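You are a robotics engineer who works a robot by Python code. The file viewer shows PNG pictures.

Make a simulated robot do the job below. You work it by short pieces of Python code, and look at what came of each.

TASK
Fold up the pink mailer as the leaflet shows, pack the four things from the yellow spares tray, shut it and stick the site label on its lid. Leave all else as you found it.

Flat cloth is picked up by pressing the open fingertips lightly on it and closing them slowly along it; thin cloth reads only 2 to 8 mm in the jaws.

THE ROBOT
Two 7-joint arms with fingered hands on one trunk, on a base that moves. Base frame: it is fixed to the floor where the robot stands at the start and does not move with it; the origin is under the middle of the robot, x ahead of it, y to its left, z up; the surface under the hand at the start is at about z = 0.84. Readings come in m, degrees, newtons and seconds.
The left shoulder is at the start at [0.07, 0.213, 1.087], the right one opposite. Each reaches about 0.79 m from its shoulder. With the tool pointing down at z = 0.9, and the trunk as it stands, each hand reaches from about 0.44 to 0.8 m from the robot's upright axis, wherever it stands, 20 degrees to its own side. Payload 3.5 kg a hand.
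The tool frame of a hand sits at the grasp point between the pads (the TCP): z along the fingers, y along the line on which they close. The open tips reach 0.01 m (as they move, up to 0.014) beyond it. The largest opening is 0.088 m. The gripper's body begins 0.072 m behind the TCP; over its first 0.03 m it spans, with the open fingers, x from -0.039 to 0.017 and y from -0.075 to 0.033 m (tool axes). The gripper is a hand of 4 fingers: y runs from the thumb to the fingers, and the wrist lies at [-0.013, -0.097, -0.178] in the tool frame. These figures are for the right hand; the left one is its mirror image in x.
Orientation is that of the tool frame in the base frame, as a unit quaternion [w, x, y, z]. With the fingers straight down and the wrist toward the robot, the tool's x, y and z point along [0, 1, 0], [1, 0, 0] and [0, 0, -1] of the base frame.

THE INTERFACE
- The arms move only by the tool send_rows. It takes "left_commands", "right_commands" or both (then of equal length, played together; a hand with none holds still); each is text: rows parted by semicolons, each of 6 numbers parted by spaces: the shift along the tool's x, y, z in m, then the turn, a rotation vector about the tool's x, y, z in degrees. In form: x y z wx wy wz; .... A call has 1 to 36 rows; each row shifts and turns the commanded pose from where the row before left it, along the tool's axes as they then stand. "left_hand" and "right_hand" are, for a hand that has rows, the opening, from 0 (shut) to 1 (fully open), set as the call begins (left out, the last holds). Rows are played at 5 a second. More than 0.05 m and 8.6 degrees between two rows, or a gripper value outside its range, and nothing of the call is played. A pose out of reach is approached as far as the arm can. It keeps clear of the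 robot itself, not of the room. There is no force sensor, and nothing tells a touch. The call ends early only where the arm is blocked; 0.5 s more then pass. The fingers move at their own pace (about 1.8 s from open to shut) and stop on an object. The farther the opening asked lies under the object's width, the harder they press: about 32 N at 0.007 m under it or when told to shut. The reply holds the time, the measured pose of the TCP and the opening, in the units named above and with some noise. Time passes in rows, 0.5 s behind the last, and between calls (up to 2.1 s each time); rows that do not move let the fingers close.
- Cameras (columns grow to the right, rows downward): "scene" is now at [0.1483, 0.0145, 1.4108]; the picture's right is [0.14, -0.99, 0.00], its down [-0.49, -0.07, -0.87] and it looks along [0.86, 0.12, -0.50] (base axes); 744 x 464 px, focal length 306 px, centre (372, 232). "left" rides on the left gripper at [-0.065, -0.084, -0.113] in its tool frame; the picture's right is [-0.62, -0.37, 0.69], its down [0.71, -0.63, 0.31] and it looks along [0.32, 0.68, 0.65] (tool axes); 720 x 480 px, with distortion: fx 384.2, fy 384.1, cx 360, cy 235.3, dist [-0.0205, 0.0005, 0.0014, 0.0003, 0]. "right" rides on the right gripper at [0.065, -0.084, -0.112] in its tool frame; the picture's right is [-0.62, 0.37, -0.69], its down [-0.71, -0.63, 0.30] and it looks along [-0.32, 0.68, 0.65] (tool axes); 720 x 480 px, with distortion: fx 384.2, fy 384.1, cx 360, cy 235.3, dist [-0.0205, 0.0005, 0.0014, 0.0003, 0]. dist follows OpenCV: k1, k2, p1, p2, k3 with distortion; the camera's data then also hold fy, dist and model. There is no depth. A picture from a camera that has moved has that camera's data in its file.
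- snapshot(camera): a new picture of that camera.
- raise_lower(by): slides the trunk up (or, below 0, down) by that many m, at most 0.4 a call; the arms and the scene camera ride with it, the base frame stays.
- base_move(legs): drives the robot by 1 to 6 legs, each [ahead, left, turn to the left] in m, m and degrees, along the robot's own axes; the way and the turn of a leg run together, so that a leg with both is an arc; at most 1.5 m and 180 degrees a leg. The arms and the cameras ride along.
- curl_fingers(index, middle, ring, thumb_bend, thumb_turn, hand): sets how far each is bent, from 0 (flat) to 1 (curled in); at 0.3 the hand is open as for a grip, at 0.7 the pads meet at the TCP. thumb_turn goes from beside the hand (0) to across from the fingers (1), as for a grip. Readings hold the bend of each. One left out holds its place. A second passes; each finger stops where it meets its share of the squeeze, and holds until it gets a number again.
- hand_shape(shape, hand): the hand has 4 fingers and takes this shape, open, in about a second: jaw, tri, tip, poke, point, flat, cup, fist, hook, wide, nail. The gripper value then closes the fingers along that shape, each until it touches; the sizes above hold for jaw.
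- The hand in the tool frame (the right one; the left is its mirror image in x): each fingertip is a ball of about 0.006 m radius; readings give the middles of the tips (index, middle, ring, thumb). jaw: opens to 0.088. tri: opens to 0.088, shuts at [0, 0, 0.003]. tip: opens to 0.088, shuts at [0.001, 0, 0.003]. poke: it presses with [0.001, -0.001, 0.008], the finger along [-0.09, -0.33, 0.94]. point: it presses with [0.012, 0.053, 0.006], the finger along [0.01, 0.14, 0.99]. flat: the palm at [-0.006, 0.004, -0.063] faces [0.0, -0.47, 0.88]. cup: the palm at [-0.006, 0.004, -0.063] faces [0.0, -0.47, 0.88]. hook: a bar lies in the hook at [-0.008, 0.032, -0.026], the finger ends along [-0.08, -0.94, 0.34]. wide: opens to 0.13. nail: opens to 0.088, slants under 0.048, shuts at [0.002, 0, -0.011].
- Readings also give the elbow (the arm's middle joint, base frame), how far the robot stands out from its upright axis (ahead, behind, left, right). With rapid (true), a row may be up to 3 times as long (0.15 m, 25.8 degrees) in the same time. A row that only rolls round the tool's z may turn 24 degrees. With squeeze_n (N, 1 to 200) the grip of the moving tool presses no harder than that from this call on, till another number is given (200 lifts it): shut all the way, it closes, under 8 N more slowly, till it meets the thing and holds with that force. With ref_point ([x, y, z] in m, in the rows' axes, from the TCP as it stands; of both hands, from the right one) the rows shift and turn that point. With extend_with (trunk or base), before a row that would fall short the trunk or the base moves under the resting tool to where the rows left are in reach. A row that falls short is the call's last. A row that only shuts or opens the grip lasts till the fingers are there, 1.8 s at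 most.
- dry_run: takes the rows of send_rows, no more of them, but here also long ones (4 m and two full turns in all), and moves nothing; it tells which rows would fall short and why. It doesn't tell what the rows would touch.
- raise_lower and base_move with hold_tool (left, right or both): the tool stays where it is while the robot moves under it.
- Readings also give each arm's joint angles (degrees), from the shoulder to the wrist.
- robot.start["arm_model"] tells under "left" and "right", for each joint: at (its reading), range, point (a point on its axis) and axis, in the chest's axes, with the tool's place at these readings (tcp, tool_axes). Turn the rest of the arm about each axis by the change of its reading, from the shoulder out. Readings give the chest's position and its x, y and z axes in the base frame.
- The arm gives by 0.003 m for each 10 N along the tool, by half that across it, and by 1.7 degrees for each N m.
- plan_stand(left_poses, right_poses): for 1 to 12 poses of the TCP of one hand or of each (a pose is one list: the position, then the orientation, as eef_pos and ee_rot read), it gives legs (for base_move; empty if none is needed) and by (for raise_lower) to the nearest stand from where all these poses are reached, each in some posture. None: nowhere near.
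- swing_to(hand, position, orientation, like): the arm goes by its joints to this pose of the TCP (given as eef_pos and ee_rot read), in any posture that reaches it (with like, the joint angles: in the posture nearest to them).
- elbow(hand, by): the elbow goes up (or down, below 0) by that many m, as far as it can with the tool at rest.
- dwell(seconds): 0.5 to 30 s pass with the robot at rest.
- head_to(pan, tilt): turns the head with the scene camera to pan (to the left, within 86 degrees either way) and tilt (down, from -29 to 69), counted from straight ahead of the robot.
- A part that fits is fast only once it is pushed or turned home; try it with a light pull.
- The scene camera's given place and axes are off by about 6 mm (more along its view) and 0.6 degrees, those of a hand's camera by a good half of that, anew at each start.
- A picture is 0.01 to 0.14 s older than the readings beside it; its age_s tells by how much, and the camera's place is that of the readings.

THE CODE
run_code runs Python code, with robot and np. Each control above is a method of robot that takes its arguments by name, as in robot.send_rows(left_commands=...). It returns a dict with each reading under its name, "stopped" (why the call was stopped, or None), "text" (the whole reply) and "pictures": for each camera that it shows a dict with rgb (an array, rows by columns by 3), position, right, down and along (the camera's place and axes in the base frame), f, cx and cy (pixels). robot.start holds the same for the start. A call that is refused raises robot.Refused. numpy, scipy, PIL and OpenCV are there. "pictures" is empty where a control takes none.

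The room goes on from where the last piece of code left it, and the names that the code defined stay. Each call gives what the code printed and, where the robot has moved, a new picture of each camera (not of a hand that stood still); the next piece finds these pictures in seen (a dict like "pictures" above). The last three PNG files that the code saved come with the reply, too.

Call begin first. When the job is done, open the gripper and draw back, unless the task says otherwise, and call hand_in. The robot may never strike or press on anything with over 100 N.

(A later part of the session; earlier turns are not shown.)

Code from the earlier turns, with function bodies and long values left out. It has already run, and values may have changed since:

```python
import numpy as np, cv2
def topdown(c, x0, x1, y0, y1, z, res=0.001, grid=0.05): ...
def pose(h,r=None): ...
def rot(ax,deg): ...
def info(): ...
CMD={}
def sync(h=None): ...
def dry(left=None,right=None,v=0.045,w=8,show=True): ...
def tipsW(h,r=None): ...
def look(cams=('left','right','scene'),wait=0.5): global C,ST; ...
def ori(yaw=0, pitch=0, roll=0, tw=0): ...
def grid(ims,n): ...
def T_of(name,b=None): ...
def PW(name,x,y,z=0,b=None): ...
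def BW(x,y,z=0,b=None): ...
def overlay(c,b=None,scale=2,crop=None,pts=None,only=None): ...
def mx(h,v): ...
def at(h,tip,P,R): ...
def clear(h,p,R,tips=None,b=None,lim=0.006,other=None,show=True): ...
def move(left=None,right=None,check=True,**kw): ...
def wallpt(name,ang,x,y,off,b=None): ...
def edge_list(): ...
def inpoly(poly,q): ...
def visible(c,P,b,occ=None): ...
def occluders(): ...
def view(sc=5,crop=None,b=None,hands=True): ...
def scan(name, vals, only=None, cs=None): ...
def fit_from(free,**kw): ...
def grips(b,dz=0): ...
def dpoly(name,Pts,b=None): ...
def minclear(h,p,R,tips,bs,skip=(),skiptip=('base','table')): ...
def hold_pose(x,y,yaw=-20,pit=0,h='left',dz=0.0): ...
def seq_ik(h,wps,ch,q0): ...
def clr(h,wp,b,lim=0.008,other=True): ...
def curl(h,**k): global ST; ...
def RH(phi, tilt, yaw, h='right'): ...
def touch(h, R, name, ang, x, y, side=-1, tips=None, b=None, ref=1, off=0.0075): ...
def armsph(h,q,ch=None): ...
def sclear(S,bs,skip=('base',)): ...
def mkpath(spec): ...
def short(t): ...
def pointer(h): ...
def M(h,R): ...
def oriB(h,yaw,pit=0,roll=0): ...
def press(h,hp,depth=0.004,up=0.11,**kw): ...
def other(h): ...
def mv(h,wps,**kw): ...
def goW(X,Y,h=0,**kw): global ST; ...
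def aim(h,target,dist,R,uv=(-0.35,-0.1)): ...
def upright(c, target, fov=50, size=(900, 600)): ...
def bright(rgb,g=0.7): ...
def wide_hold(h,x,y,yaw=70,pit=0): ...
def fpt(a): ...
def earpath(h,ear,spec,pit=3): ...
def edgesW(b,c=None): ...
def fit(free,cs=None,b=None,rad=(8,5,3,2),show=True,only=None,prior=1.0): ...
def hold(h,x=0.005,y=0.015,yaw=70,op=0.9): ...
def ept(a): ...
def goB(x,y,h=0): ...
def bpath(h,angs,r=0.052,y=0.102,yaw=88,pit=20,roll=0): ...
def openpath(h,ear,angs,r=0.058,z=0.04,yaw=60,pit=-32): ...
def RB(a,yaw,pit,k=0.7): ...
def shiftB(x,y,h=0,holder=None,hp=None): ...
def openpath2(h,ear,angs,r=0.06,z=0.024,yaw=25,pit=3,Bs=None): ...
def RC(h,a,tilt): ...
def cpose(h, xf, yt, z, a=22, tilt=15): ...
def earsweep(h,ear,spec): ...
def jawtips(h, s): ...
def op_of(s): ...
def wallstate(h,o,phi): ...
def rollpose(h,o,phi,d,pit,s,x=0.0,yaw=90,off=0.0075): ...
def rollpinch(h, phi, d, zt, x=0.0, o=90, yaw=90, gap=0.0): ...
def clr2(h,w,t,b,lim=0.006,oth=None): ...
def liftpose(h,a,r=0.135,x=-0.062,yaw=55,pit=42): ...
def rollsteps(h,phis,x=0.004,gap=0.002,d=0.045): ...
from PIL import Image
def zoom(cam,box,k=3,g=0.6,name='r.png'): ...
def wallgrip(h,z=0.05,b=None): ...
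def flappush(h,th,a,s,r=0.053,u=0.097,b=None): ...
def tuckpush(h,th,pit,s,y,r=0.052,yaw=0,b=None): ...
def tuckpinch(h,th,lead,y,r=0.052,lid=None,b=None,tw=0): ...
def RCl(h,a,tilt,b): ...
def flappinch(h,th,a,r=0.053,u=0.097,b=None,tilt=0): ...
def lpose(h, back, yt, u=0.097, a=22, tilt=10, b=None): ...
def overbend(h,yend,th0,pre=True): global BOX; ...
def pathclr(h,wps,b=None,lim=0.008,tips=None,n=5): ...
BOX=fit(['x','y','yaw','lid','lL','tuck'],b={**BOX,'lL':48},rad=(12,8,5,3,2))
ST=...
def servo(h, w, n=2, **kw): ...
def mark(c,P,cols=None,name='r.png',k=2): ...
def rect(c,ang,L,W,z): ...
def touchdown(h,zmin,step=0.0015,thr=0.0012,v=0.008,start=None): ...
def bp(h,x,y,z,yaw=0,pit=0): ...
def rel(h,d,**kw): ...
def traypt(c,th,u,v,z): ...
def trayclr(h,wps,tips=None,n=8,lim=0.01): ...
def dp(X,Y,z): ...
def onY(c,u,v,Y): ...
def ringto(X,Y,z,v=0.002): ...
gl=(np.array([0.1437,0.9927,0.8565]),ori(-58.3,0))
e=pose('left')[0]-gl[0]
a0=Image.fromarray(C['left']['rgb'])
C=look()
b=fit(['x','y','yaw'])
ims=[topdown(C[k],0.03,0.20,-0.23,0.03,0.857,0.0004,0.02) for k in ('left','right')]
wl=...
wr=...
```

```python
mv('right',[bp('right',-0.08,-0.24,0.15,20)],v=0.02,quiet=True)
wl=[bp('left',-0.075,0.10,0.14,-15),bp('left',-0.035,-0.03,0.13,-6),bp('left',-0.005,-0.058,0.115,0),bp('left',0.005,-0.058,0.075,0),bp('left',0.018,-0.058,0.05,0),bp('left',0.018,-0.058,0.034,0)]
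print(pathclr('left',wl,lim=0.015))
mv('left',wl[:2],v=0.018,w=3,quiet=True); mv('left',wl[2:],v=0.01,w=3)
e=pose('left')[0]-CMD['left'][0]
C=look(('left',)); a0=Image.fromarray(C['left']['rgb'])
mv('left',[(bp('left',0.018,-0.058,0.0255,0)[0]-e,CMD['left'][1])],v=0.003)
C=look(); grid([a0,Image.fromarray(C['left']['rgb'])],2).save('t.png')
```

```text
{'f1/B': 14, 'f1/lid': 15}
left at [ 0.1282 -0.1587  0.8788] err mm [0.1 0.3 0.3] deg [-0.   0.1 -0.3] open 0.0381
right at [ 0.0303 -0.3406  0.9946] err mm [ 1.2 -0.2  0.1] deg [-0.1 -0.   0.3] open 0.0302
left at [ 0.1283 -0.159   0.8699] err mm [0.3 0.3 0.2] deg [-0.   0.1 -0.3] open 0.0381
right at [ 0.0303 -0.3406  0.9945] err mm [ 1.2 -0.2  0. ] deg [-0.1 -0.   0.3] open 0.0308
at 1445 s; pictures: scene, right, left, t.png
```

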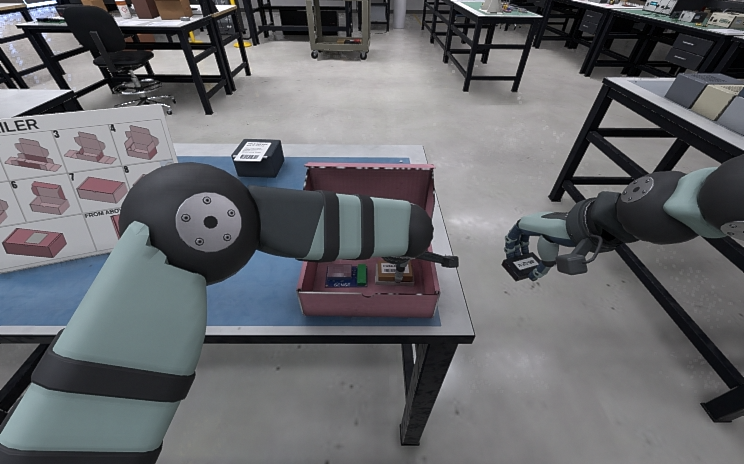

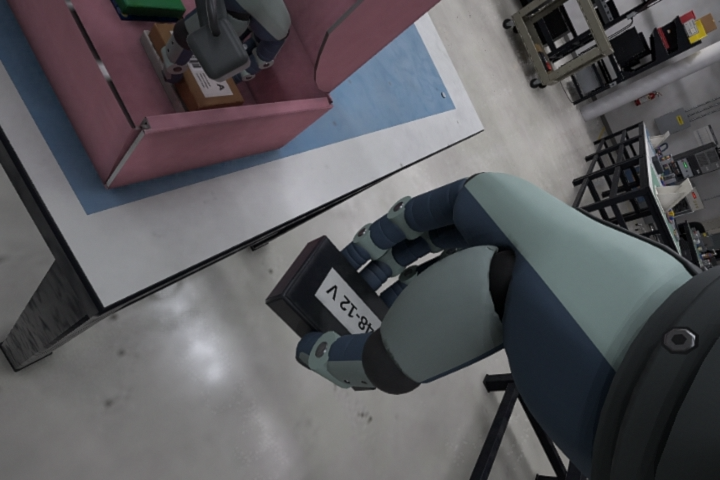

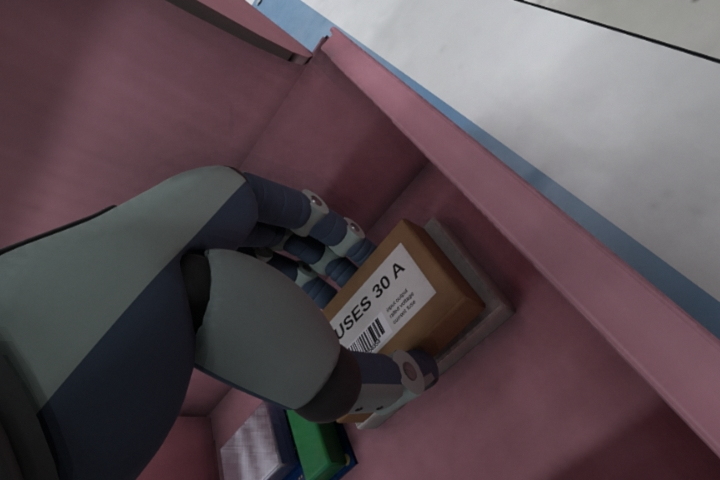

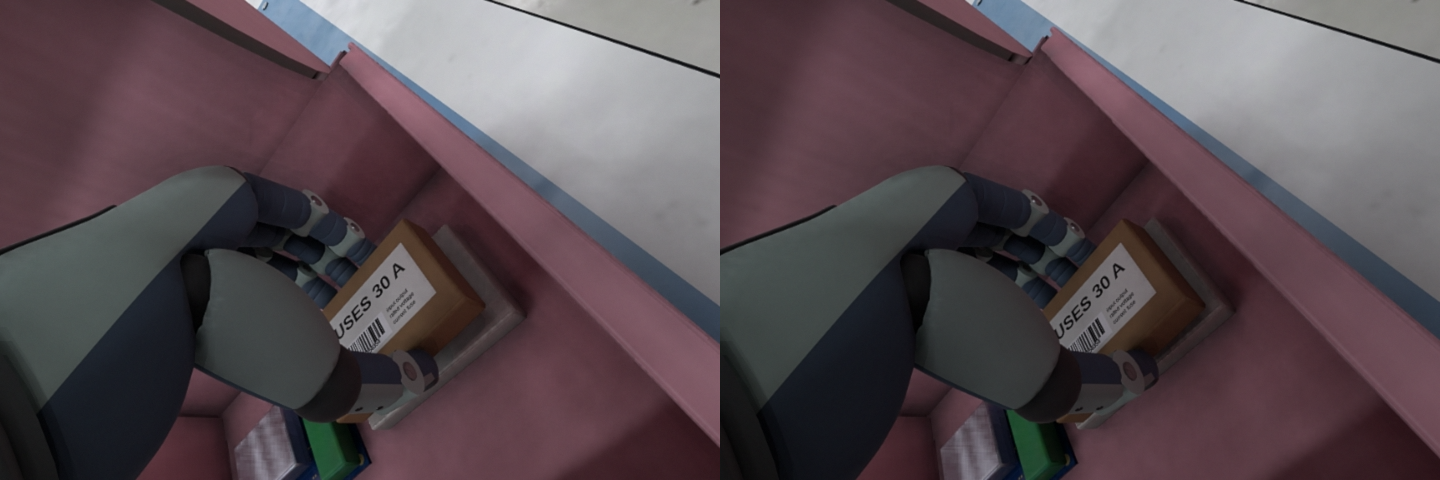

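```python
rel('left',[0,0,-0.0012],v=0.002,quiet=True,check=False)
move(left=[CMD['left']],lh=op_of(0.068),hold=5,check=False); print(ST['left_fingertips'])
wl=[bp('left',0.017,-0.058,0.055,0),bp('left',0.005,-0.058,0.08,0),bp('left',-0.01,-0.058,0.105,0),bp('left',-0.045,-0.03,0.125,-5),bp('left',-0.07,0.28,0.14,-20)]
print(pathclr('left',wl,lim=0.015))
mv('left',wl[:1],v=0.008,quiet=True); mv('left',wl[1:],v=0.025,quiet=True)
wr=[bp('right',-0.06,-0.08,0.14,15),bp('right',-0.025,0.062,0.12,3),bp('right',-0.022,0.062,0.06,0),bp('right',-0.031,0.062,0.035,0),bp('right',-0.032,0.062,0.022,0)]
print(pathclr('right',wr,lim=0.015))
mv('right',wr[:2],v=0.018,w=3,quiet=True); mv('right',wr[2:],v=0.01,w=3)
C=look(); view()
```

```text
left at [ 0.1278 -0.1595  0.8671] err mm [-0.1 -0.2 -1.4] deg [-0.   0.1 -0.3] open 0.055
[[-0.0048, 0.0342, 0.003], [0.0086, 0.0347, 0.0044], [0.0228, 0.034, 0.0004], [0.0006, -0.0343, 0.0022]]
{'f1/B': 10, 'f2/B': 13, 'f1/lid': 12, 'f2/lid': 14, 'f2/lL': 14}
{'thumb/F': 5, 'f0/base': 12, 'thumb/base': 12, 'f1/base': 12, 'f2/base': 15, 'f0/table': 14, 'f1/table': 15, 'thumb/table': 15}
left at [0.0447 0.1816 0.9844] err mm [ 2.8  2.1 -0.1] deg [-0.1  0.1 -0.1] open 0.055
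right at [ 0.0782 -0.0382  0.8667] err mm [-0.5  0.6  0.2] deg [ 0.1  0.1 -0. ] open 0.0306
at 1462 s; pictures: scene, right, left, s.png, h.png
```

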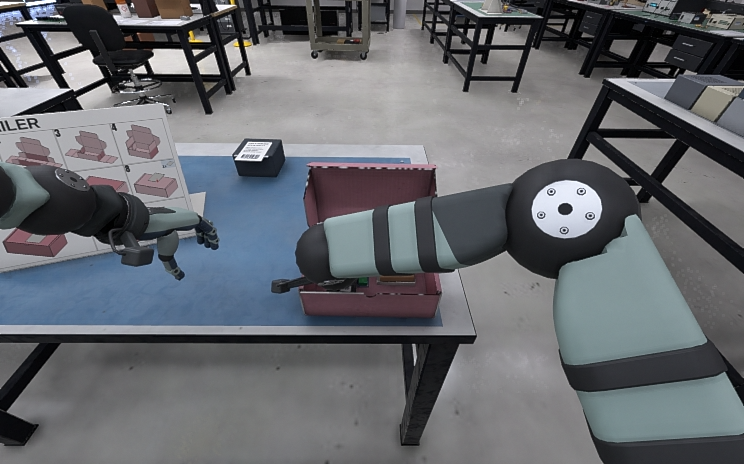

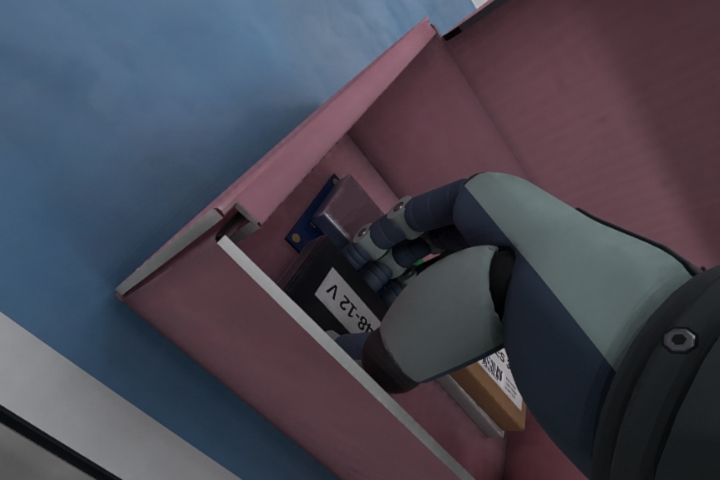

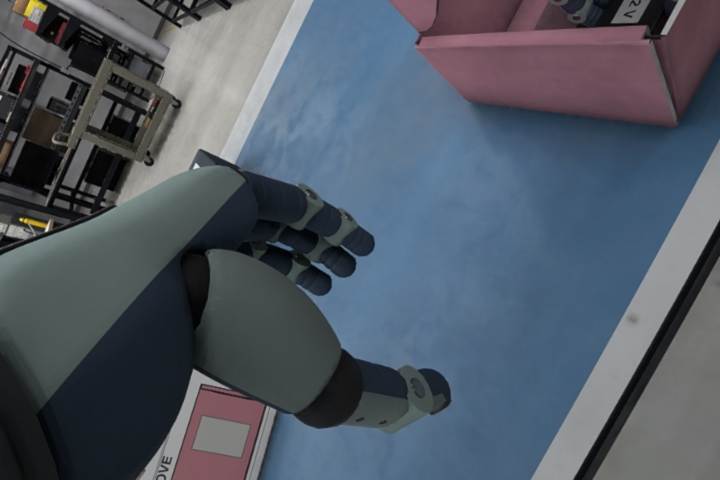

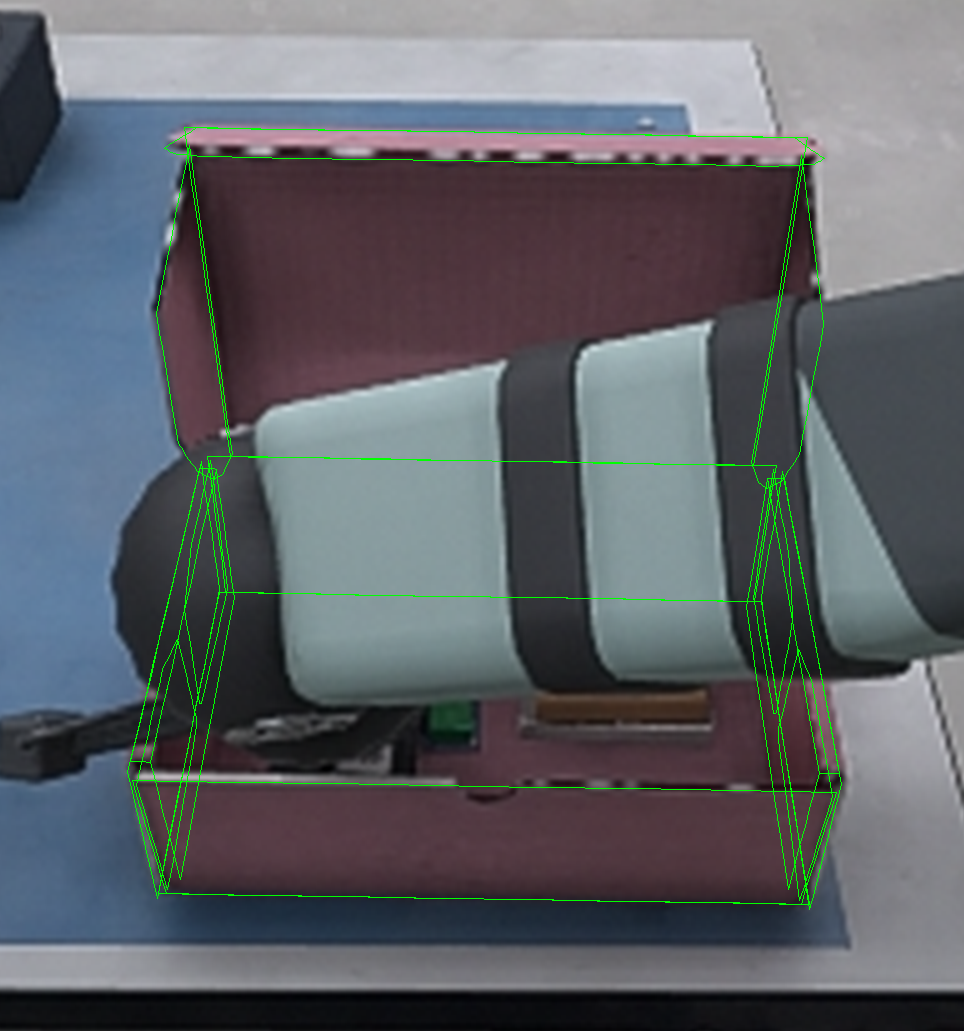

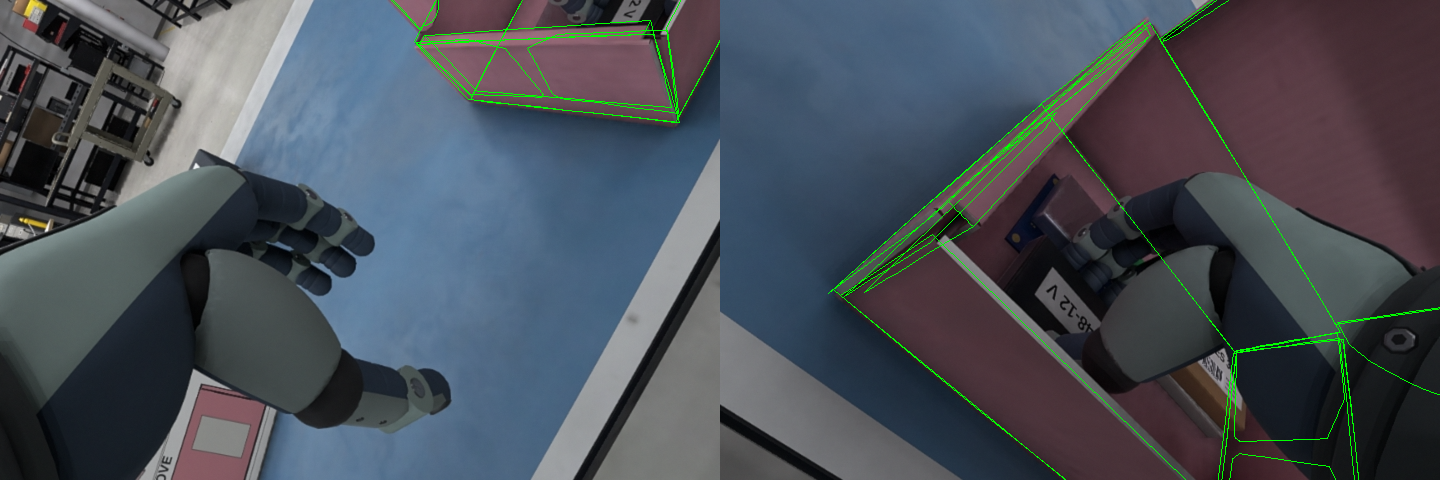

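```python
rel('right',[-0.001,0,-0.009],v=0.003)
move(right=[CMD['right']],rh=op_of(0.055),hold=5,check=False); print(ST['right_fingertips'])
wr=[bp('right',-0.031,0.062,0.035,0),bp('right',-0.022,0.062,0.06,0),bp('right',-0.022,0.05,0.11,0),bp('right',-0.06,-0.05,0.13,10),bp('right',-0.10,-0.13,0.14,20)]
print(pathclr('right',wr,lim=0.015))
mv('right',wr[:1],v=0.006,quiet=True); mv('right',wr[1:],v=0.025,quiet=True,squeeze_n=200)
mv('left',[bp('left',-0.09,0.14,0.14,-20)],v=0.025,quiet=True)
C=look(); b=fit(['x','y','yaw']); view()
```

```text
left at [0.0446 0.1816 0.9845] err mm [ 2.7  2.1 -0. ] deg [-0.1  0.1 -0.1] open 0.055
right at [ 0.0769 -0.0381  0.8579] err mm [-0.8  0.6  0.4] deg [ 0.1  0.1 -0. ] open 0.0306
right at [ 0.0769 -0.0382  0.8582] err mm [-0.8  0.5  0.7] deg [ 0.1  0.1 -0. ] open 0.0431
[[0.0052, 0.0291, 0.0038], [-0.0095, 0.0282, 0.0039], [-0.0227, 0.0283, -0.0003], [-0.0004, -0.0282, 0.0014]]
{'f0/base': 7, 'f1/base': 7, 'f2/base': 11, 'thumb/base': 9, 'thumb/F': 1, 'f0/table': 9, 'f1/table': 9, 'f2/table': 13, 'thumb/table': 11}
fit {'x': 0.1102, 'y': -0.1007, 'yaw': -0.4} n [289, 316, 580] med 0.55
at 1472 s; pictures: scene, right, left, s.png, h.png
```

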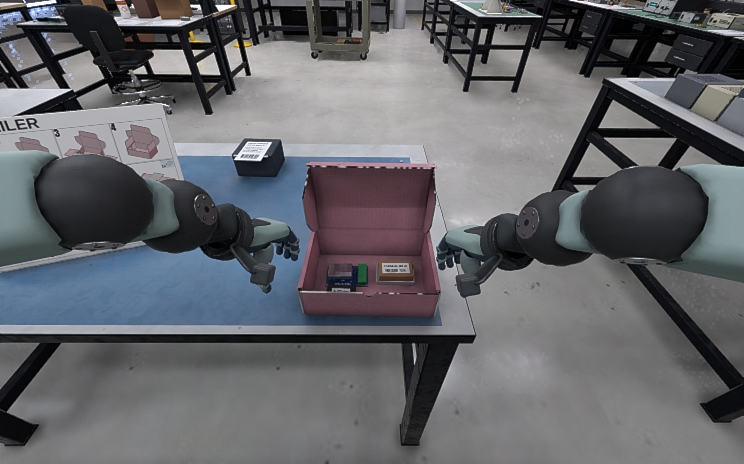

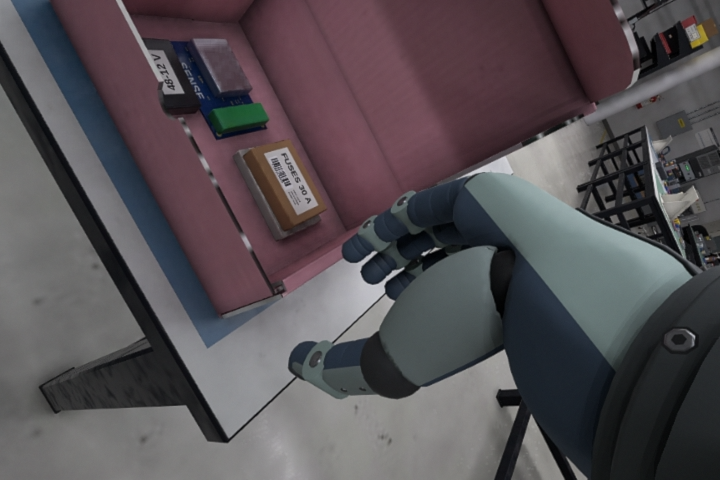

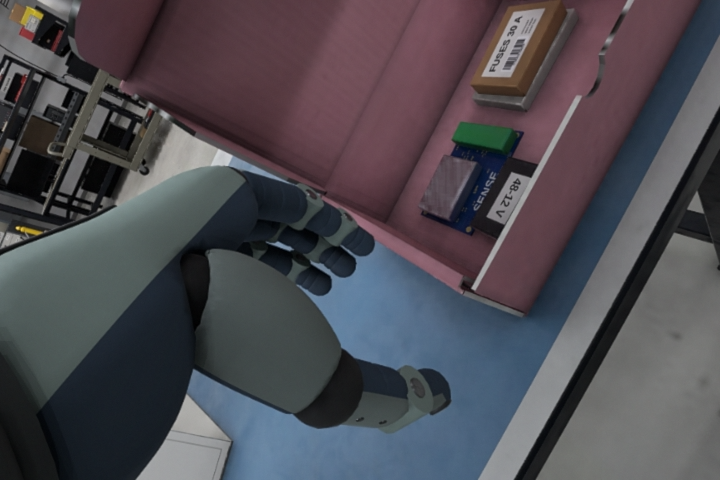

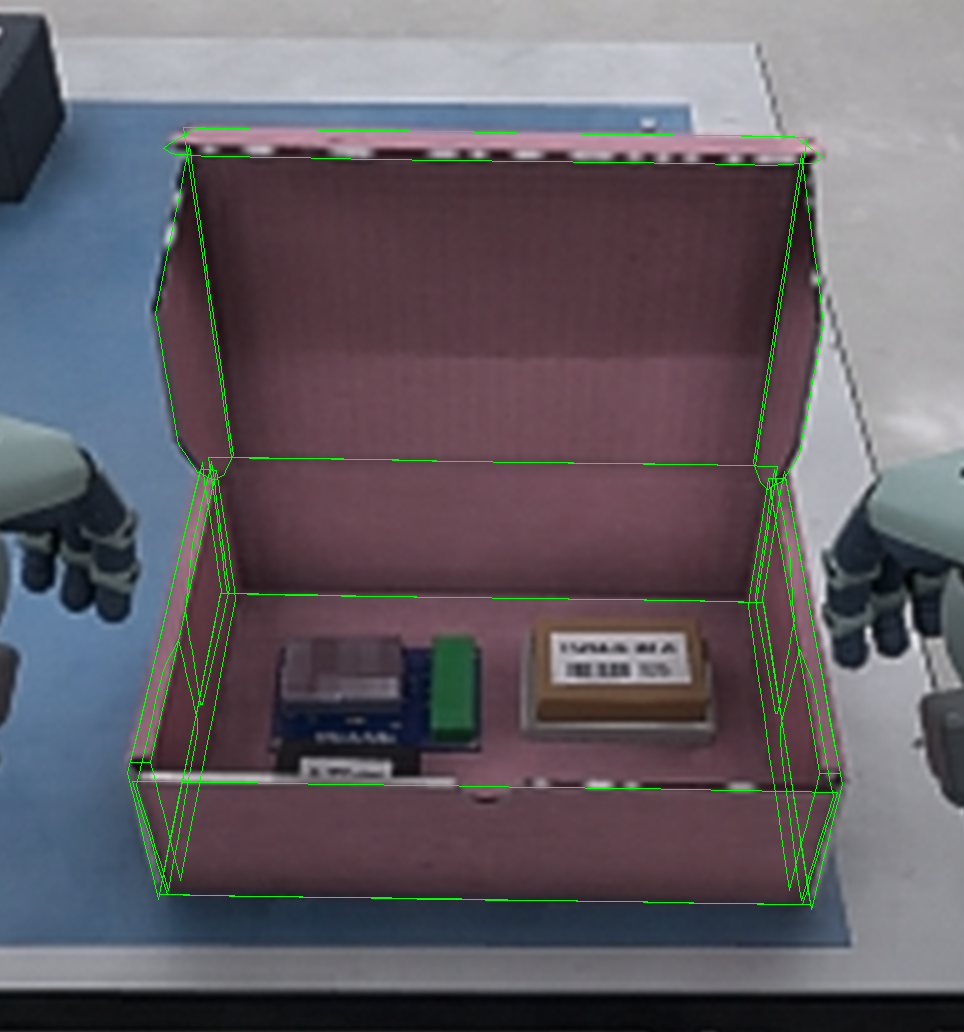

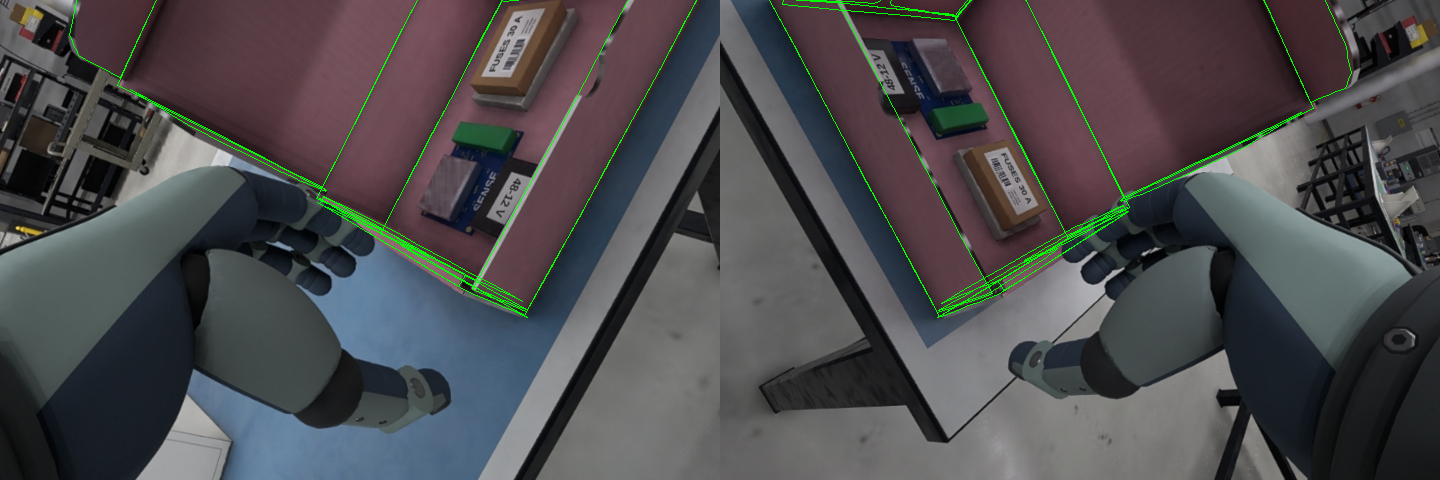

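```python
BOX.update({k:b[k] for k in ['x','y','yaw']})
def hookpose(lid,pit,sf,sep=0.1,y=0.0,gap=0,b=None,yaw=0):
    b={**(b or BOX),'lid':lid}; P=PW('lid',0.312-sf,y,-0.0075-gap,b); R=oriB('right',yaw,pit)
    return (P-R@np.array([-0.002,sep/2,0.003]),R),b
def corner(lid,tuck,pit,sep,y=0.0,b=None,tf=None,tt=None):
    b={**(b or BOX),'lid':lid,'tuck':tuck}; R=oriB('right',0,pit)
    tf=np.array([-0.002,sep/2,0.003]) if tf is None else tf; tt=np.array([0,-sep/2,0.002]) if tt is None else tt
    p0=PW('lid',0.312,y,0,b); nl=-T_of('lid',b)[1][:,2]; nt=-T_of('tuck',b)[1][:,2]; ey=T_of('lid',b)[1][:,1]
    p=np.linalg.solve(np.array([nl,nt,ey]),[nl@(p0-R@tf)+0.0075,nt@(p0-R@tt)+0.008,ey@p0])
    sf=-(p+R@tf-p0)@T_of('lid',b)[1][:,0]; r=(p+R@tt-p0)@T_of('tuck',b)[1][:,0]
    return (p,R),b,sf,r
def toBox(P,b=None): p,R=T_of('base',b); return (np.array(P)-p)@R
def cl(h,w,b,tips,lim=0.008): return {'%s/%s'%k:round(v*1000) for k,v in clear(h,*w,tips=tips,b=b,lim=lim,show=False).items()}
for lid,pit,sf in [(4,-10,0.02),(15,-10,0.022),(30,-5,0.028),(42,3,0.036),(52,12,0.045)]:
    w,bb=hookpose(lid,pit,sf); print(lid,toBox(w[0]).round(3),cl('right',w,bb,jawtips('right',0.1),0.012))
for lid,tuck,pit,sep in [(52,70,12,0.1),(52,85,15,0.085),(54,104,22,0.072),(60,105,26,0.072),(66,105,26,0.072),(70,104,22,0.072),(75,101,15,0.072),(80,97,10,0.072)]:
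    w,bb,sf,r=corner(lid,tuck,pit,sep); print(lid,tuck,toBox(w[0]).round(3),'sf %.3f r %.3f'%(sf,r),'tip',toBox(PW('tuck',0.3845,0,0,bb)).round(4)[[0,2]],cl('right',w,bb,jawtips('right',sep)))
print('F top',toBox(PW('F',-0.1575,0,0.0015)))
```

```text
4 [0.043 0.002 0.225] {'f0/lid': 0, 'f1/lid': 1, 'f2/lid': 1, 'f0/tuck': 1, 'f1/tuck': 4, 'f2/tuck': 3, 'thumb/tuck': 4}
15 [0.018 0.002 0.222] {'f0/lid': 1, 'f1/lid': 1, 'f2/lid': 2, 'f0/tuck': 5, 'f1/tuck': 8, 'f2/tuck': 7, 'thumb/tuck': 2}
30 [-0.014  0.002  0.203] {'f0/lid': 1, 'f1/lid': 1, 'f2/lid': 2, 'f0/tuck': 10, 'thumb/tuck': -1}
42 [-0.033  0.002  0.177] {'f0/lid': 1, 'f1/lid': 1, 'f2/lid': 2, 'thumb/tuck': -5}
52 [-0.042  0.002  0.15 ] {'f0/lid': 1, 'f1/lid': 1, 'f2/lid': 3, 'thumb/tuck': -5}
52 70 [-0.058 -0.     0.164] sf 0.024 r 0.081 tip [-0.0951  0.1484] {'f0/lid': 1, 'f1/lid': 1, 'f2/lid': 3, 'thumb/tuck': 4}
52 85 [-0.043 -0.     0.157] sf 0.033 r 0.064 tip [-0.0842  0.133 ] {'f0/lid': 1, 'f1/lid': 1, 'f2/lid': 2, 'thumb/tuck': 1}
54 104 [-0.034  0.     0.147] sf 0.040 r 0.055 tip [-0.0666  0.1131] {'f0/lid': 1, 'f1/lid': 1, 'f2/lid': 2, 'thumb/tuck': 1}
60 105 [-0.038 -0.     0.134] sf 0.043 r 0.054 tip [-0.0682  0.0967] {'f0/lid': 1, 'f1/lid': 1, 'f2/lid': 2, 'thumb/tuck': 1}
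66 105 [-0.041 -0.     0.122] sf 0.048 r 0.050 tip [-0.0694  0.0807] {'f0/lid': 1, 'f1/lid': 1, 'f2/lid': 2, 'thumb/tuck': 1}
70 104 [-0.041 -0.     0.116] sf 0.053 r 0.043 tip [-0.0705  0.0702] {'f0/lid': 1, 'f1/lid': 1, 'f2/lid': 3, 'thumb/tuck': 1}
75 101 [-0.041 -0.     0.11 ] sf 0.058 r 0.031 tip [-0.073   0.0572] {'f0/lid': 1, 'f1/lid': 1, 'f2/lid': 3, 'thumb/tuck': 1}
80 97 [-0.042  0.     0.105] sf 0.061 r 0.020 tip [-0.0756  0.044 ] {'f0/lid': 1, 'f1/lid': 1, 'f2/lid': 4, 'thumb/lid': 8, 'thumb/tuck': 1}
F top [-0.0829  0.      0.0789]
at 1472 s; pictures: none, as the robot has not moved
```

```python
move(left=[CMD['left']],right=[CMD['right']],lh=1,rh=1,hold=3,squeeze_n=200,check=False,quiet=True)
goW(-0.49,-0.09,0)
for lid,pit,sf in [(4,-10,0.018),(15,-12,0.018),(30,-10,0.02),(42,-4,0.021),(52,6,0.022)]:
    w,bb=hookpose(lid,pit,sf); print(lid,toBox(w[0]).round(3),cl('right',w,bb,jawtips('right',0.1),0.012))
def steady(x,z,yaw=-85,pit=15,y=0.122,roll=0):
    R=rot('z',BOX['yaw'])@ori(yaw,pit,roll); return at('left',(-0.002,0.049,0.003),BW(x,y,z),R)
for x in (-0.03,0.0):
    w=steady(x,0.0855)
    for lid in (4,40,65,90): print(x,lid,cl('left',w,{**BOX,'lid':lid},jawtips('left',0.1),0.01))
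    print(dry(left=[steady(x,0.12),w],show=False)['text'][:150])
wr=[bp('right',-0.08,-0.03,0.27,0,-10),bp('right',0.0,0.0,0.30,0,-10),bp('right',0.052,0.002,0.30,0,-10),hookpose(4,-10,0.018,gap=0.006)[0]]+[hookpose(*a)[0] for a in [(15,-12,0.018),(30,-10,0.02),(42,-4,0.021),(52,6,0.022)]]+[corner(*a)[0] for a in [(54,104,22,0.072),(66,105,26,0.072),(80,97,10,0.072)]]
print(dry(right=wr,show=False)['text'][:300])
```

```text
base None [0.698, 1.0454, -97.8]
baseW [-0.488  -0.0882 -0.1   ]
4 [0.043 0.002 0.227] {'f0/lid': 0, 'f1/lid': 1, 'f2/lid': 1, 'f0/tuck': 0, 'f1/tuck': 4, 'f2/tuck': 3, 'thumb/tuck': 5}
15 [0.018 0.002 0.228] {'f0/lid': 1, 'f1/lid': 1, 'f2/lid': 2, 'f0/tuck': 5, 'f1/tuck': 8, 'f2/tuck': 6, 'thumb/tuck': 4}
30 [-0.017  0.002  0.215] {'f0/lid': 1, 'f1/lid': 1, 'f2/lid': 3, 'f0/tuck': 9, 'f1/tuck': 11, 'f2/tuck': 10, 'thumb/tuck': 6}
42 [-0.042  0.002  0.195] {'f0/lid': 1, 'f1/lid': 1, 'f2/lid': 3, 'f0/tuck': 11}
52 [-0.06   0.002  0.171] {'f0/lid': 1, 'f1/lid': 1, 'f2/lid': 3, 'f0/tuck': 11, 'thumb/tuck': 11}
-0.03 4 {'f0/eFL': 5, 'f1/eFL': 3, 'f2/eFL': 6, 'f0/oL': 1, 'f1/oL': 2, 'f2/oL': 5, 'f0/sL': 1, 'f1/sL': 1, 'f2/sL': 4, 'f0/iL': 3, 'f1/iL': 2, 'f2/iL': 5}
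-0.03 40 {'f0/eFL': 5, 'f1/eFL': 3, 'f2/eFL': 6, 'f0/lL': 10, 'f1/lL': 8, 'f0/oL': 1, 'f1/oL': 2, 'f2/oL': 5, 'f0/sL': 1, 'f1/sL': 1, 'f2/sL': 4, 'f0/iL': 3, 'f1/iL': 2, 'f2/iL': 5}
-0.03 65 {'f0/eFL': 5, 'f1/eFL': 3, 'f2/eFL': 6, 'f0/lL': 3, 'f1/lL': 1, 'f2/lL': 1, 'f0/oL': 1, 'f1/oL': 2, 'f2/oL': 5, 'f0/sL': 1, 'f1/sL': 1, 'f2/sL': 4, 'f0/iL': 3, 'f1/iL': 2, 'f2/iL': 5}
-0.03 90 {'f0/eFL': 5, 'f1/eFL': 3, 'f2/eFL': 6, 'f0/lid': 3, 'f1/lid': 2, 'f2/lid': 2, 'f0/lL': 4, 'f1/lL': 3, 'f2/lL': 3, 'f0/oL': 1, 'f1/oL': 2, 'f2/oL': 5, 'f0/sL': 1, 'f1/sL': 1, 'f2/sL': 4, 'f0/iL': 3, 'f1/iL': 2, 'f2/iL': 5}
every row is in reach
left fingertips at the last pose, as now bent (base frame): [[0.731, 0.475, 0.931], [0.729, 0.461, 0.931], [0.728, 0.447, 0.934]
0.0 4 {'f2/eFL': 8, 'f0/oL': 1, 'f1/oL': 2, 'f2/oL': 5, 'f0/sL': 1, 'f1/sL': 1, 'f2/sL': 4, 'f0/iL': 3, 'f1/iL': 2, 'f2/iL': 5}
0.0 40 {'f2/eFL': 8, 'f0/lL': 2, 'f1/lL': 2, 'f2/lL': 6, 'f0/oL': 1, 'f1/oL': 2, 'f2/oL': 5, 'f0/sL': 1, 'f1/sL': 1, 'f2/sL': 4, 'f0/iL': 3, 'f1/iL': 2, 'f2/iL': 5}
0.0 65 {'f2/eFL': 8, 'f0/lL': 3, 'f1/lL': 2, 'f2/lL': 1, 'f0/oL': 1, 'f1/oL': 2, 'f2/oL': 5, 'f0/sL': 1, 'f1/sL': 1, 'f2/sL': 4, 'f0/iL': 3, 'f1/iL': 2, 'f2/iL': 5}
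0.0 90 {'f2/eFL': 8, 'f0/lid': 4, 'f1/lid': 2, 'f2/lid': 2, 'f0/lL': 5, 'f1/lL': 3, 'f2/lL': 3, 'f0/oL': 1, 'f1/oL': 2, 'f2/oL': 5, 'f0/sL': 1, 'f1/sL': 1, 'f2/sL': 4, 'f0/iL': 3, 'f1/iL': 2, 'f2/iL': 5}
every row is in reach
left fingertips at the last pose, as now bent (base frame): [[0.727, 0.445, 0.931], [0.725, 0.431, 0.931], [0.724, 0.417, 0.934]
right hand would fall short: row 6, 7, 9 (row 6: the arm would meet the robot's body; short by 0.005 m and 0.0 degrees; another posture of the arm reaches the last pose; with extend_with the robot looks for a place from which the rows are in reach)
right fingertips at the last pose, as now bent (bas
at 1483 s; pictures: scene, right, left
```

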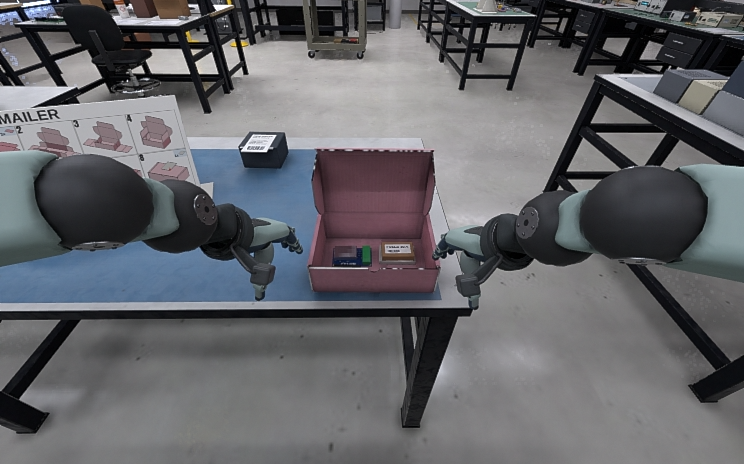

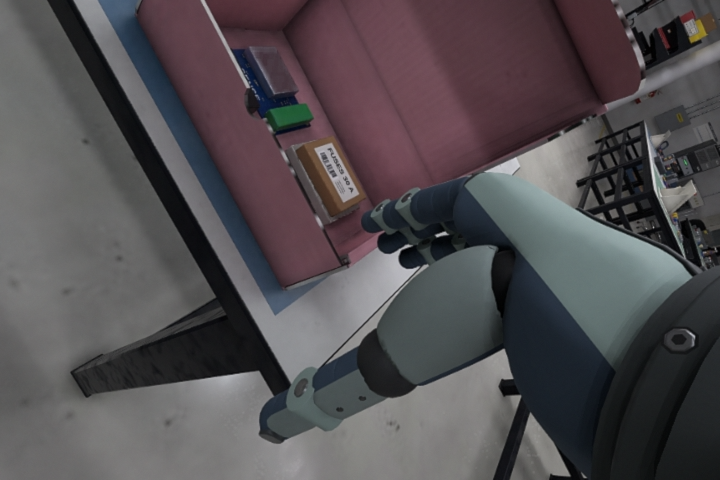

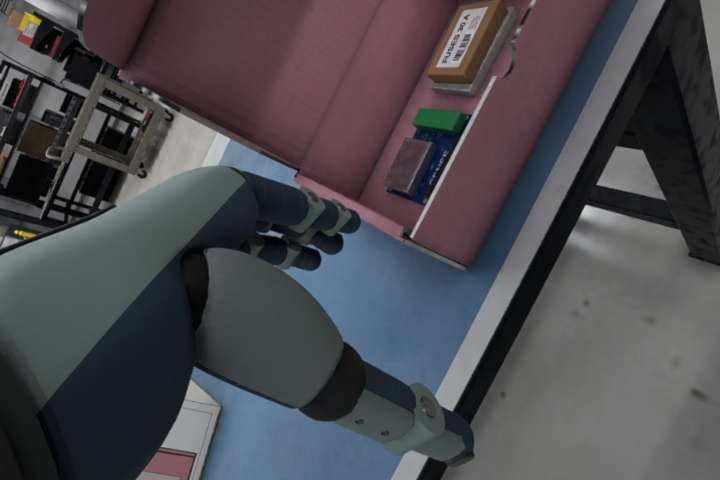

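```python
ST=robot.raise_lower(by=0.12); ST=robot.dwell(seconds=0.5); sync(); info()
wr=[bp('right',-0.08,-0.03,0.29,0,-5),bp('right',0.0,0.0,0.295,0,-10),bp('right',0.052,0.002,0.29,0,-10),hookpose(4,-10,0.018,gap=0.006)[0]]+[hookpose(*a)[0] for a in [(15,-12,0.018),(30,-10,0.02),(42,-4,0.021),(52,6,0.022)]]+[corner(*a)[0] for a in [(54,104,22,0.072),(66,105,26,0.072),(80,97,10,0.072)]]
print(dry(right=wr,show=False)['text'][:300])
print(dry(left=[steady(-0.03,0.12,pit=18),steady(-0.03,0.0855,pit=18)],show=False)['text'][:150])
print(pathclr('right',wr[:4],lim=0.015))
```

```text
t 1488.4 base [-0.488  -0.0882 -0.1   ] chest z 1.1694 stopped None
left [-0.0341  0.0495  1.1046] x [ 0.36  0.93 -0.  ] y [ 0.93 -0.36  0.  ] z [-0. -0. -1.] open 0.0829 jaw J [152.4, 39.5, 51.3, 124.9, 49.3, -7.8, -25.8] elb [-0.29  0.29  1.38]
right [-0.0503 -0.22    1.1045] x [-0.33  0.95  0.  ] y [0.95 0.33 0.  ] z [ 0.  0. -1.] open 0.0815 jaw J [147.9, 41.8, 61.0, 127.8, 57.8, -6.3, -21.9] elb [-0.28 -0.48  1.36]
every row is in reach
right fingertips at the last pose, as now bent (base frame): [[0.609, 0.445, 0.957], [0.594, 0.446, 0.955], [0.581, 0.448, 0.959], [0.618, 0.544, 0.94]]
every row is in reach
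left fingertips at the last pose, as now bent (base frame): [[0.731, 0.473, 0.931], [0.729, 0.459, 0.93], [0.729, 0.445, 0.933],
{'f0/tuck': 5, 'f1/tuck': 8, 'thumb/tuck': 0, 'f0/lid': 5, 'f1/lid': 6, 'f2/lid': 7, 'f2/tuck': 8}
at 1490 s; pictures: scene, right, left
```

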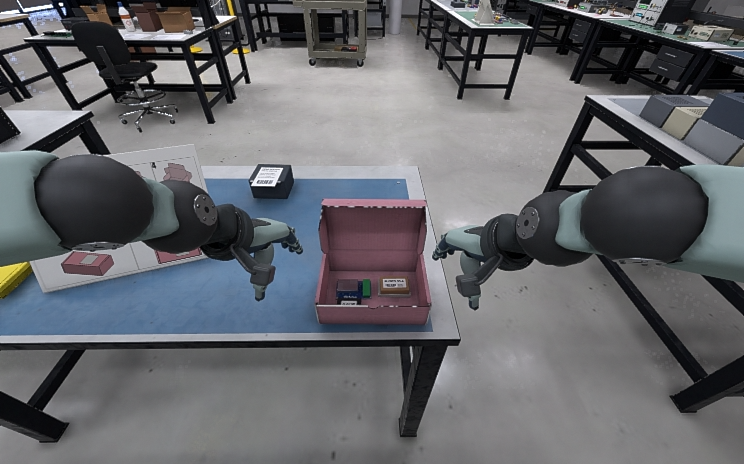

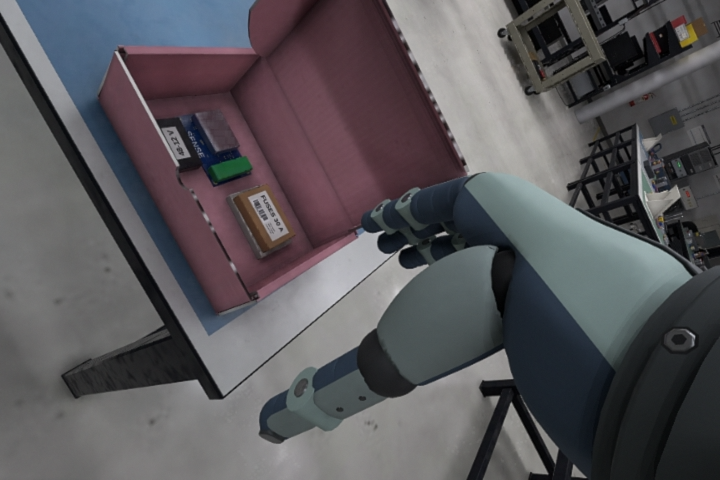

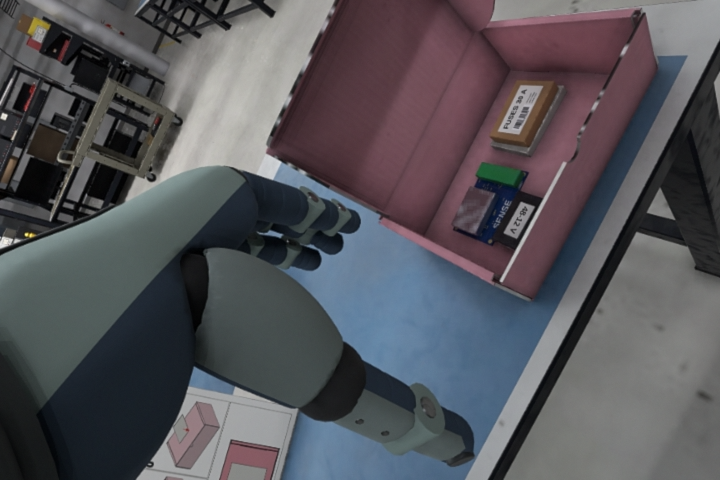

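```python
C=look(); b=fit(['x','y','yaw','lid','tuck','lL','lR']); BOX.update({k:b[k] for k in ['x','y','yaw','lid','tuck']})
wl=[steady(-0.03,0.20,yaw=-60,pit=5,y=0.17),steady(-0.03,0.11,pit=18,y=0.15)]
print(pathclr('left',wl,lim=0.015))
mv('left',wl,v=0.03,quiet=True)
curl('right',thumb_bend=0.15)
wr=[bp('right',-0.08,-0.03,0.29,0,-5),bp('right',0.0,0.0,0.295,0,-10),bp('right',0.056,0.002,0.29,0,-12),hookpose(BOX['lid'],-12,0.02,gap=0.007)[0]]
print(pathclr('right',wr,lim=0.015))
mv('right',wr[:3],v=0.025,quiet=True); mv('right',wr[3:],v=0.012)
C=look(); view()
```

```text
fit {'x': 0.1098, 'y': -0.1012, 'yaw': -0.3, 'lid': 3.5, 'tuck': 67.9, 'lL': 85.0, 'lR': 89.4} n [417, 480, 579] med 0.45
{}
[[0.0046, 0.0501, 0.0033], [-0.01, 0.0498, 0.0041], [-0.023, 0.0508, 0.0002], [-0.0014, -0.0599, -0.0033]] [0.3, 0.3, 0.3, 0.16, 0.97]
{'f0/tuck': 7, 'f1/tuck': 9, 'f0/lid': 7, 'f1/lid': 7, 'f2/lid': 9, 'f2/tuck': 10, 'thumb/tuck': 5}
right at [ 0.1689 -0.0969  1.1357] err mm [3.1 2.5 1.2] deg [-0.1  0.1  0. ] open 0.0955
left at [0.0754 0.0956 0.9431] err mm [ 0.8 -0.6  0.9] deg [ 0.2 -0.   0.2] open 0.0829
right at [ 0.163  -0.1021  1.0705] err mm [ 1.  -2.6 -0.4] deg [-0.1 -0.   0. ] open 0.0955
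at 1508 s; pictures: scene, right, left, s.png, h.png
```

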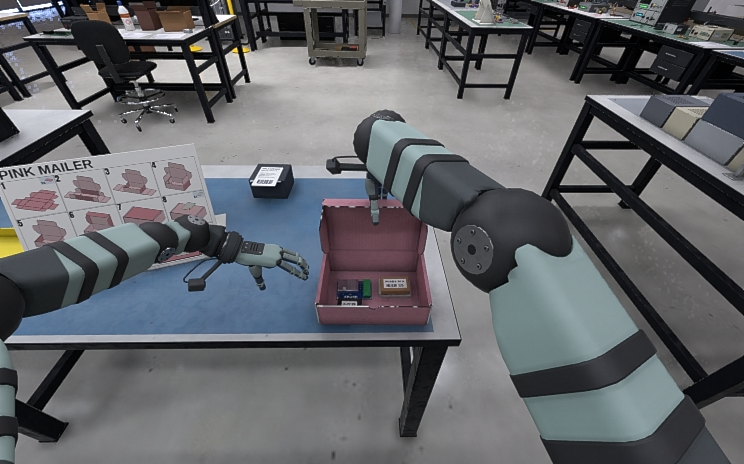

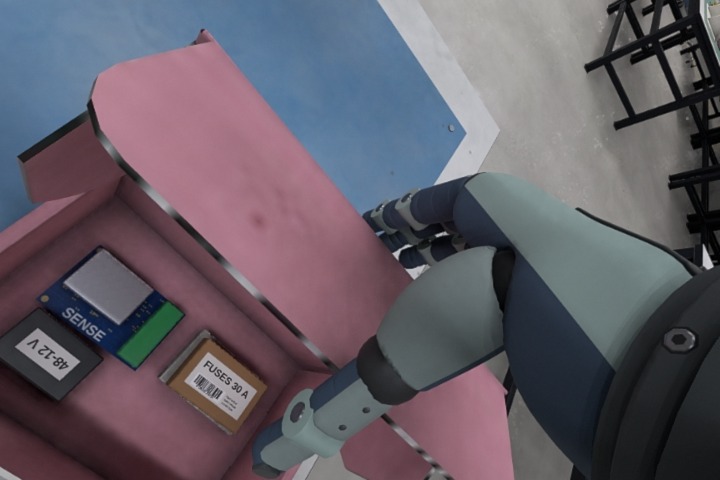

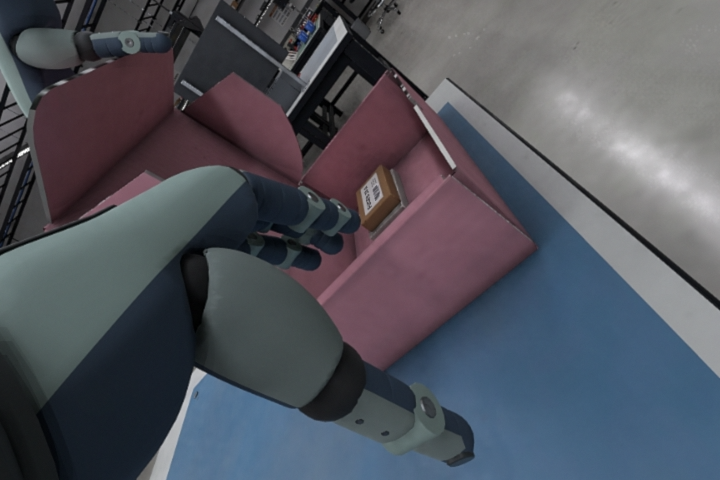

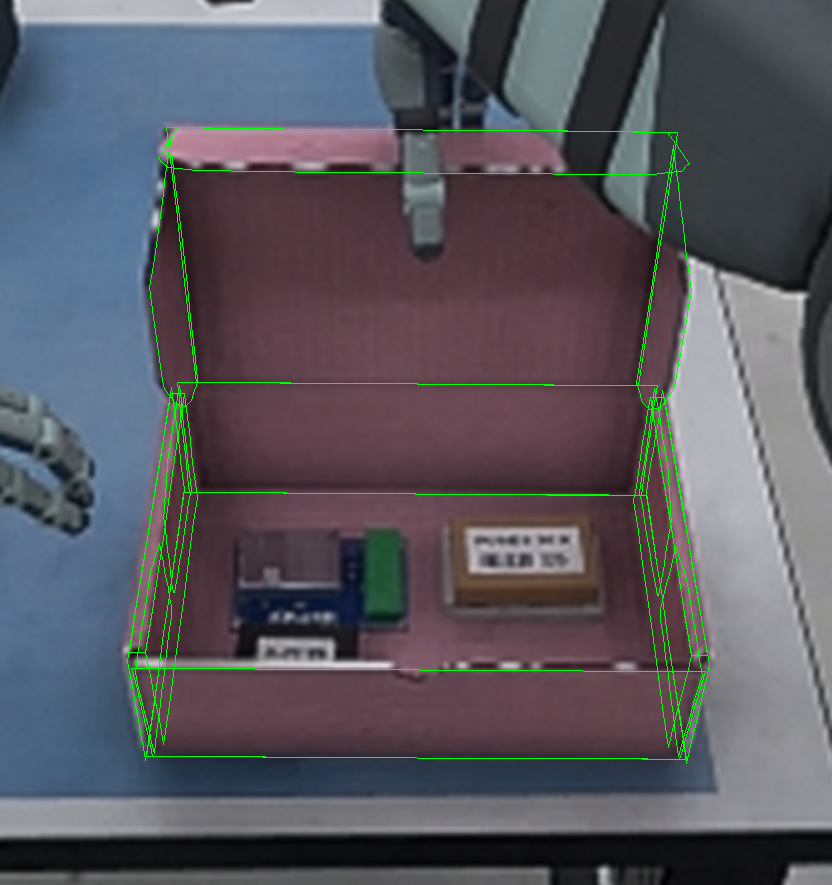

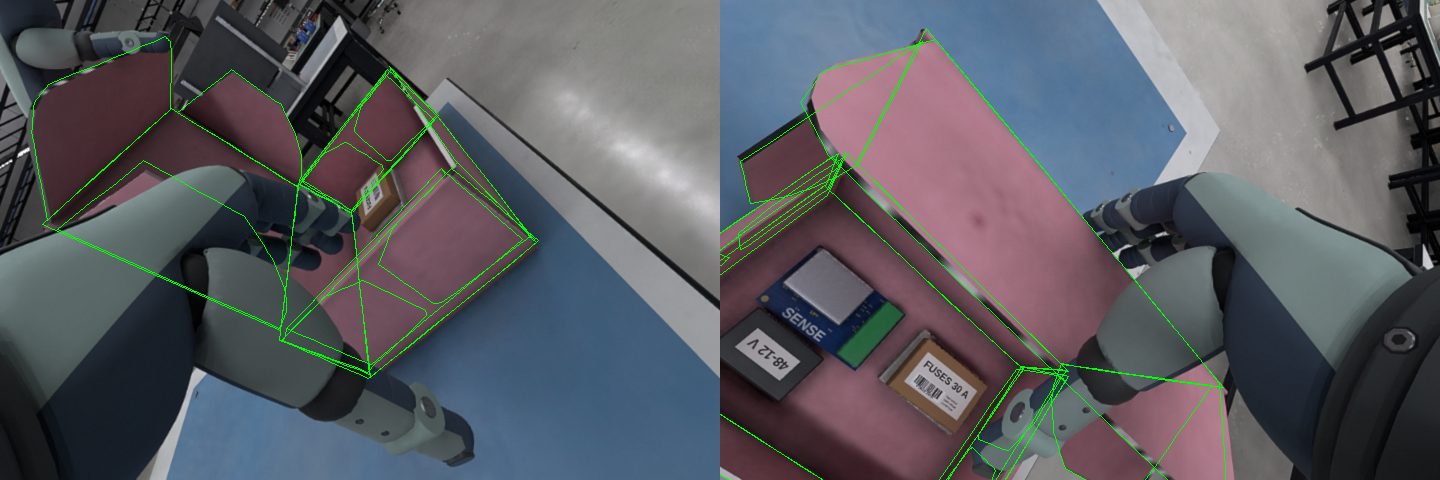

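```python
b=fit(['x','y','yaw','lid','tuck','lL','lR'])
for k in C:
    try: fit(['lL','lR'],cs=[C[k]],b=b,rad=(3,2,1.5))
    except Exception as e: print(k,e)
for k in C:
    try: fit(['x','y','lL','lR'],cs=[C[k]],b=b,rad=(3,2,1.5))
    except Exception as e: print(k,e)
i1=overlay(C['right'],{**b,'lL':90,'lR':90},5,(0,0,230,260)); i2=overlay(C['left'],{**b,'lL':90,'lR':90},5,(120,40,350,300))
grid([i1,i2],2).save('t.png')
```

```text
fit {'x': 0.1104, 'y': -0.1011, 'yaw': -0.9, 'lid': 3.6, 'tuck': 67.8, 'lL': 86.1, 'lR': 91.0} n [446, 245, 496] med 0.49
fit {'lL': 86.1, 'lR': 90.9} n [429] med 0.58
fit {'lL': 86.6, 'lR': 89.5} n [239] med 0.45
fit {'lL': 85.6, 'lR': 88.5} n [494] med 0.33
fit {'x': 0.1102, 'y': -0.0993, 'lL': 86.1, 'lR': 90.1} n [419] med 0.50
fit {'x': 0.1103, 'y': -0.1012, 'lL': 86.6, 'lR': 92.7} n [241] med 0.43
fit {'x': 0.1109, 'y': -0.101, 'lL': 85.7, 'lR': 88.4} n [496] med 0.28
at 1508 s; pictures: none, as the robot has not moved
```

```python
BOX.update(lL=86,lR=89)
wr=[hookpose(*a)[0] for a in [(4,-12,0.02),(10,-12,0.02),(17,-12,0.02),(24,-11,0.021),(32,-9,0.022)]]
mv('right',wr,v=0.006,w=2); print(ST['right_fingertips'])
C=look(); b=fit(['x','y','yaw','lid','tuck','B'],b={**BOX,'lid':32}); view(b=b)
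```

```text
left at [0.0753 0.0958 0.9428] err mm [ 0.8 -0.4  0.6] deg [ 0.2 -0.   0.2] open 0.0829
right at [ 0.0907 -0.099   1.0533] err mm [ 1.2  0.1 -1.4] deg [-0.1 -0.3  0.4] open 0.0962
[[0.0056, 0.0504, 0.0022], [-0.0086, 0.0512, 0.0031], [-0.023, 0.0508, 0.0002], [-0.0014, -0.0599, -0.0033]]
fit {'x': 0.1105, 'y': -0.1001, 'yaw': -0.8, 'lid': 27.1, 'tuck': 65.7, 'B': 87.4} n [465, 197, 519] med 0.50
at 1512 s; pictures: scene, right, s.png, h.png
```

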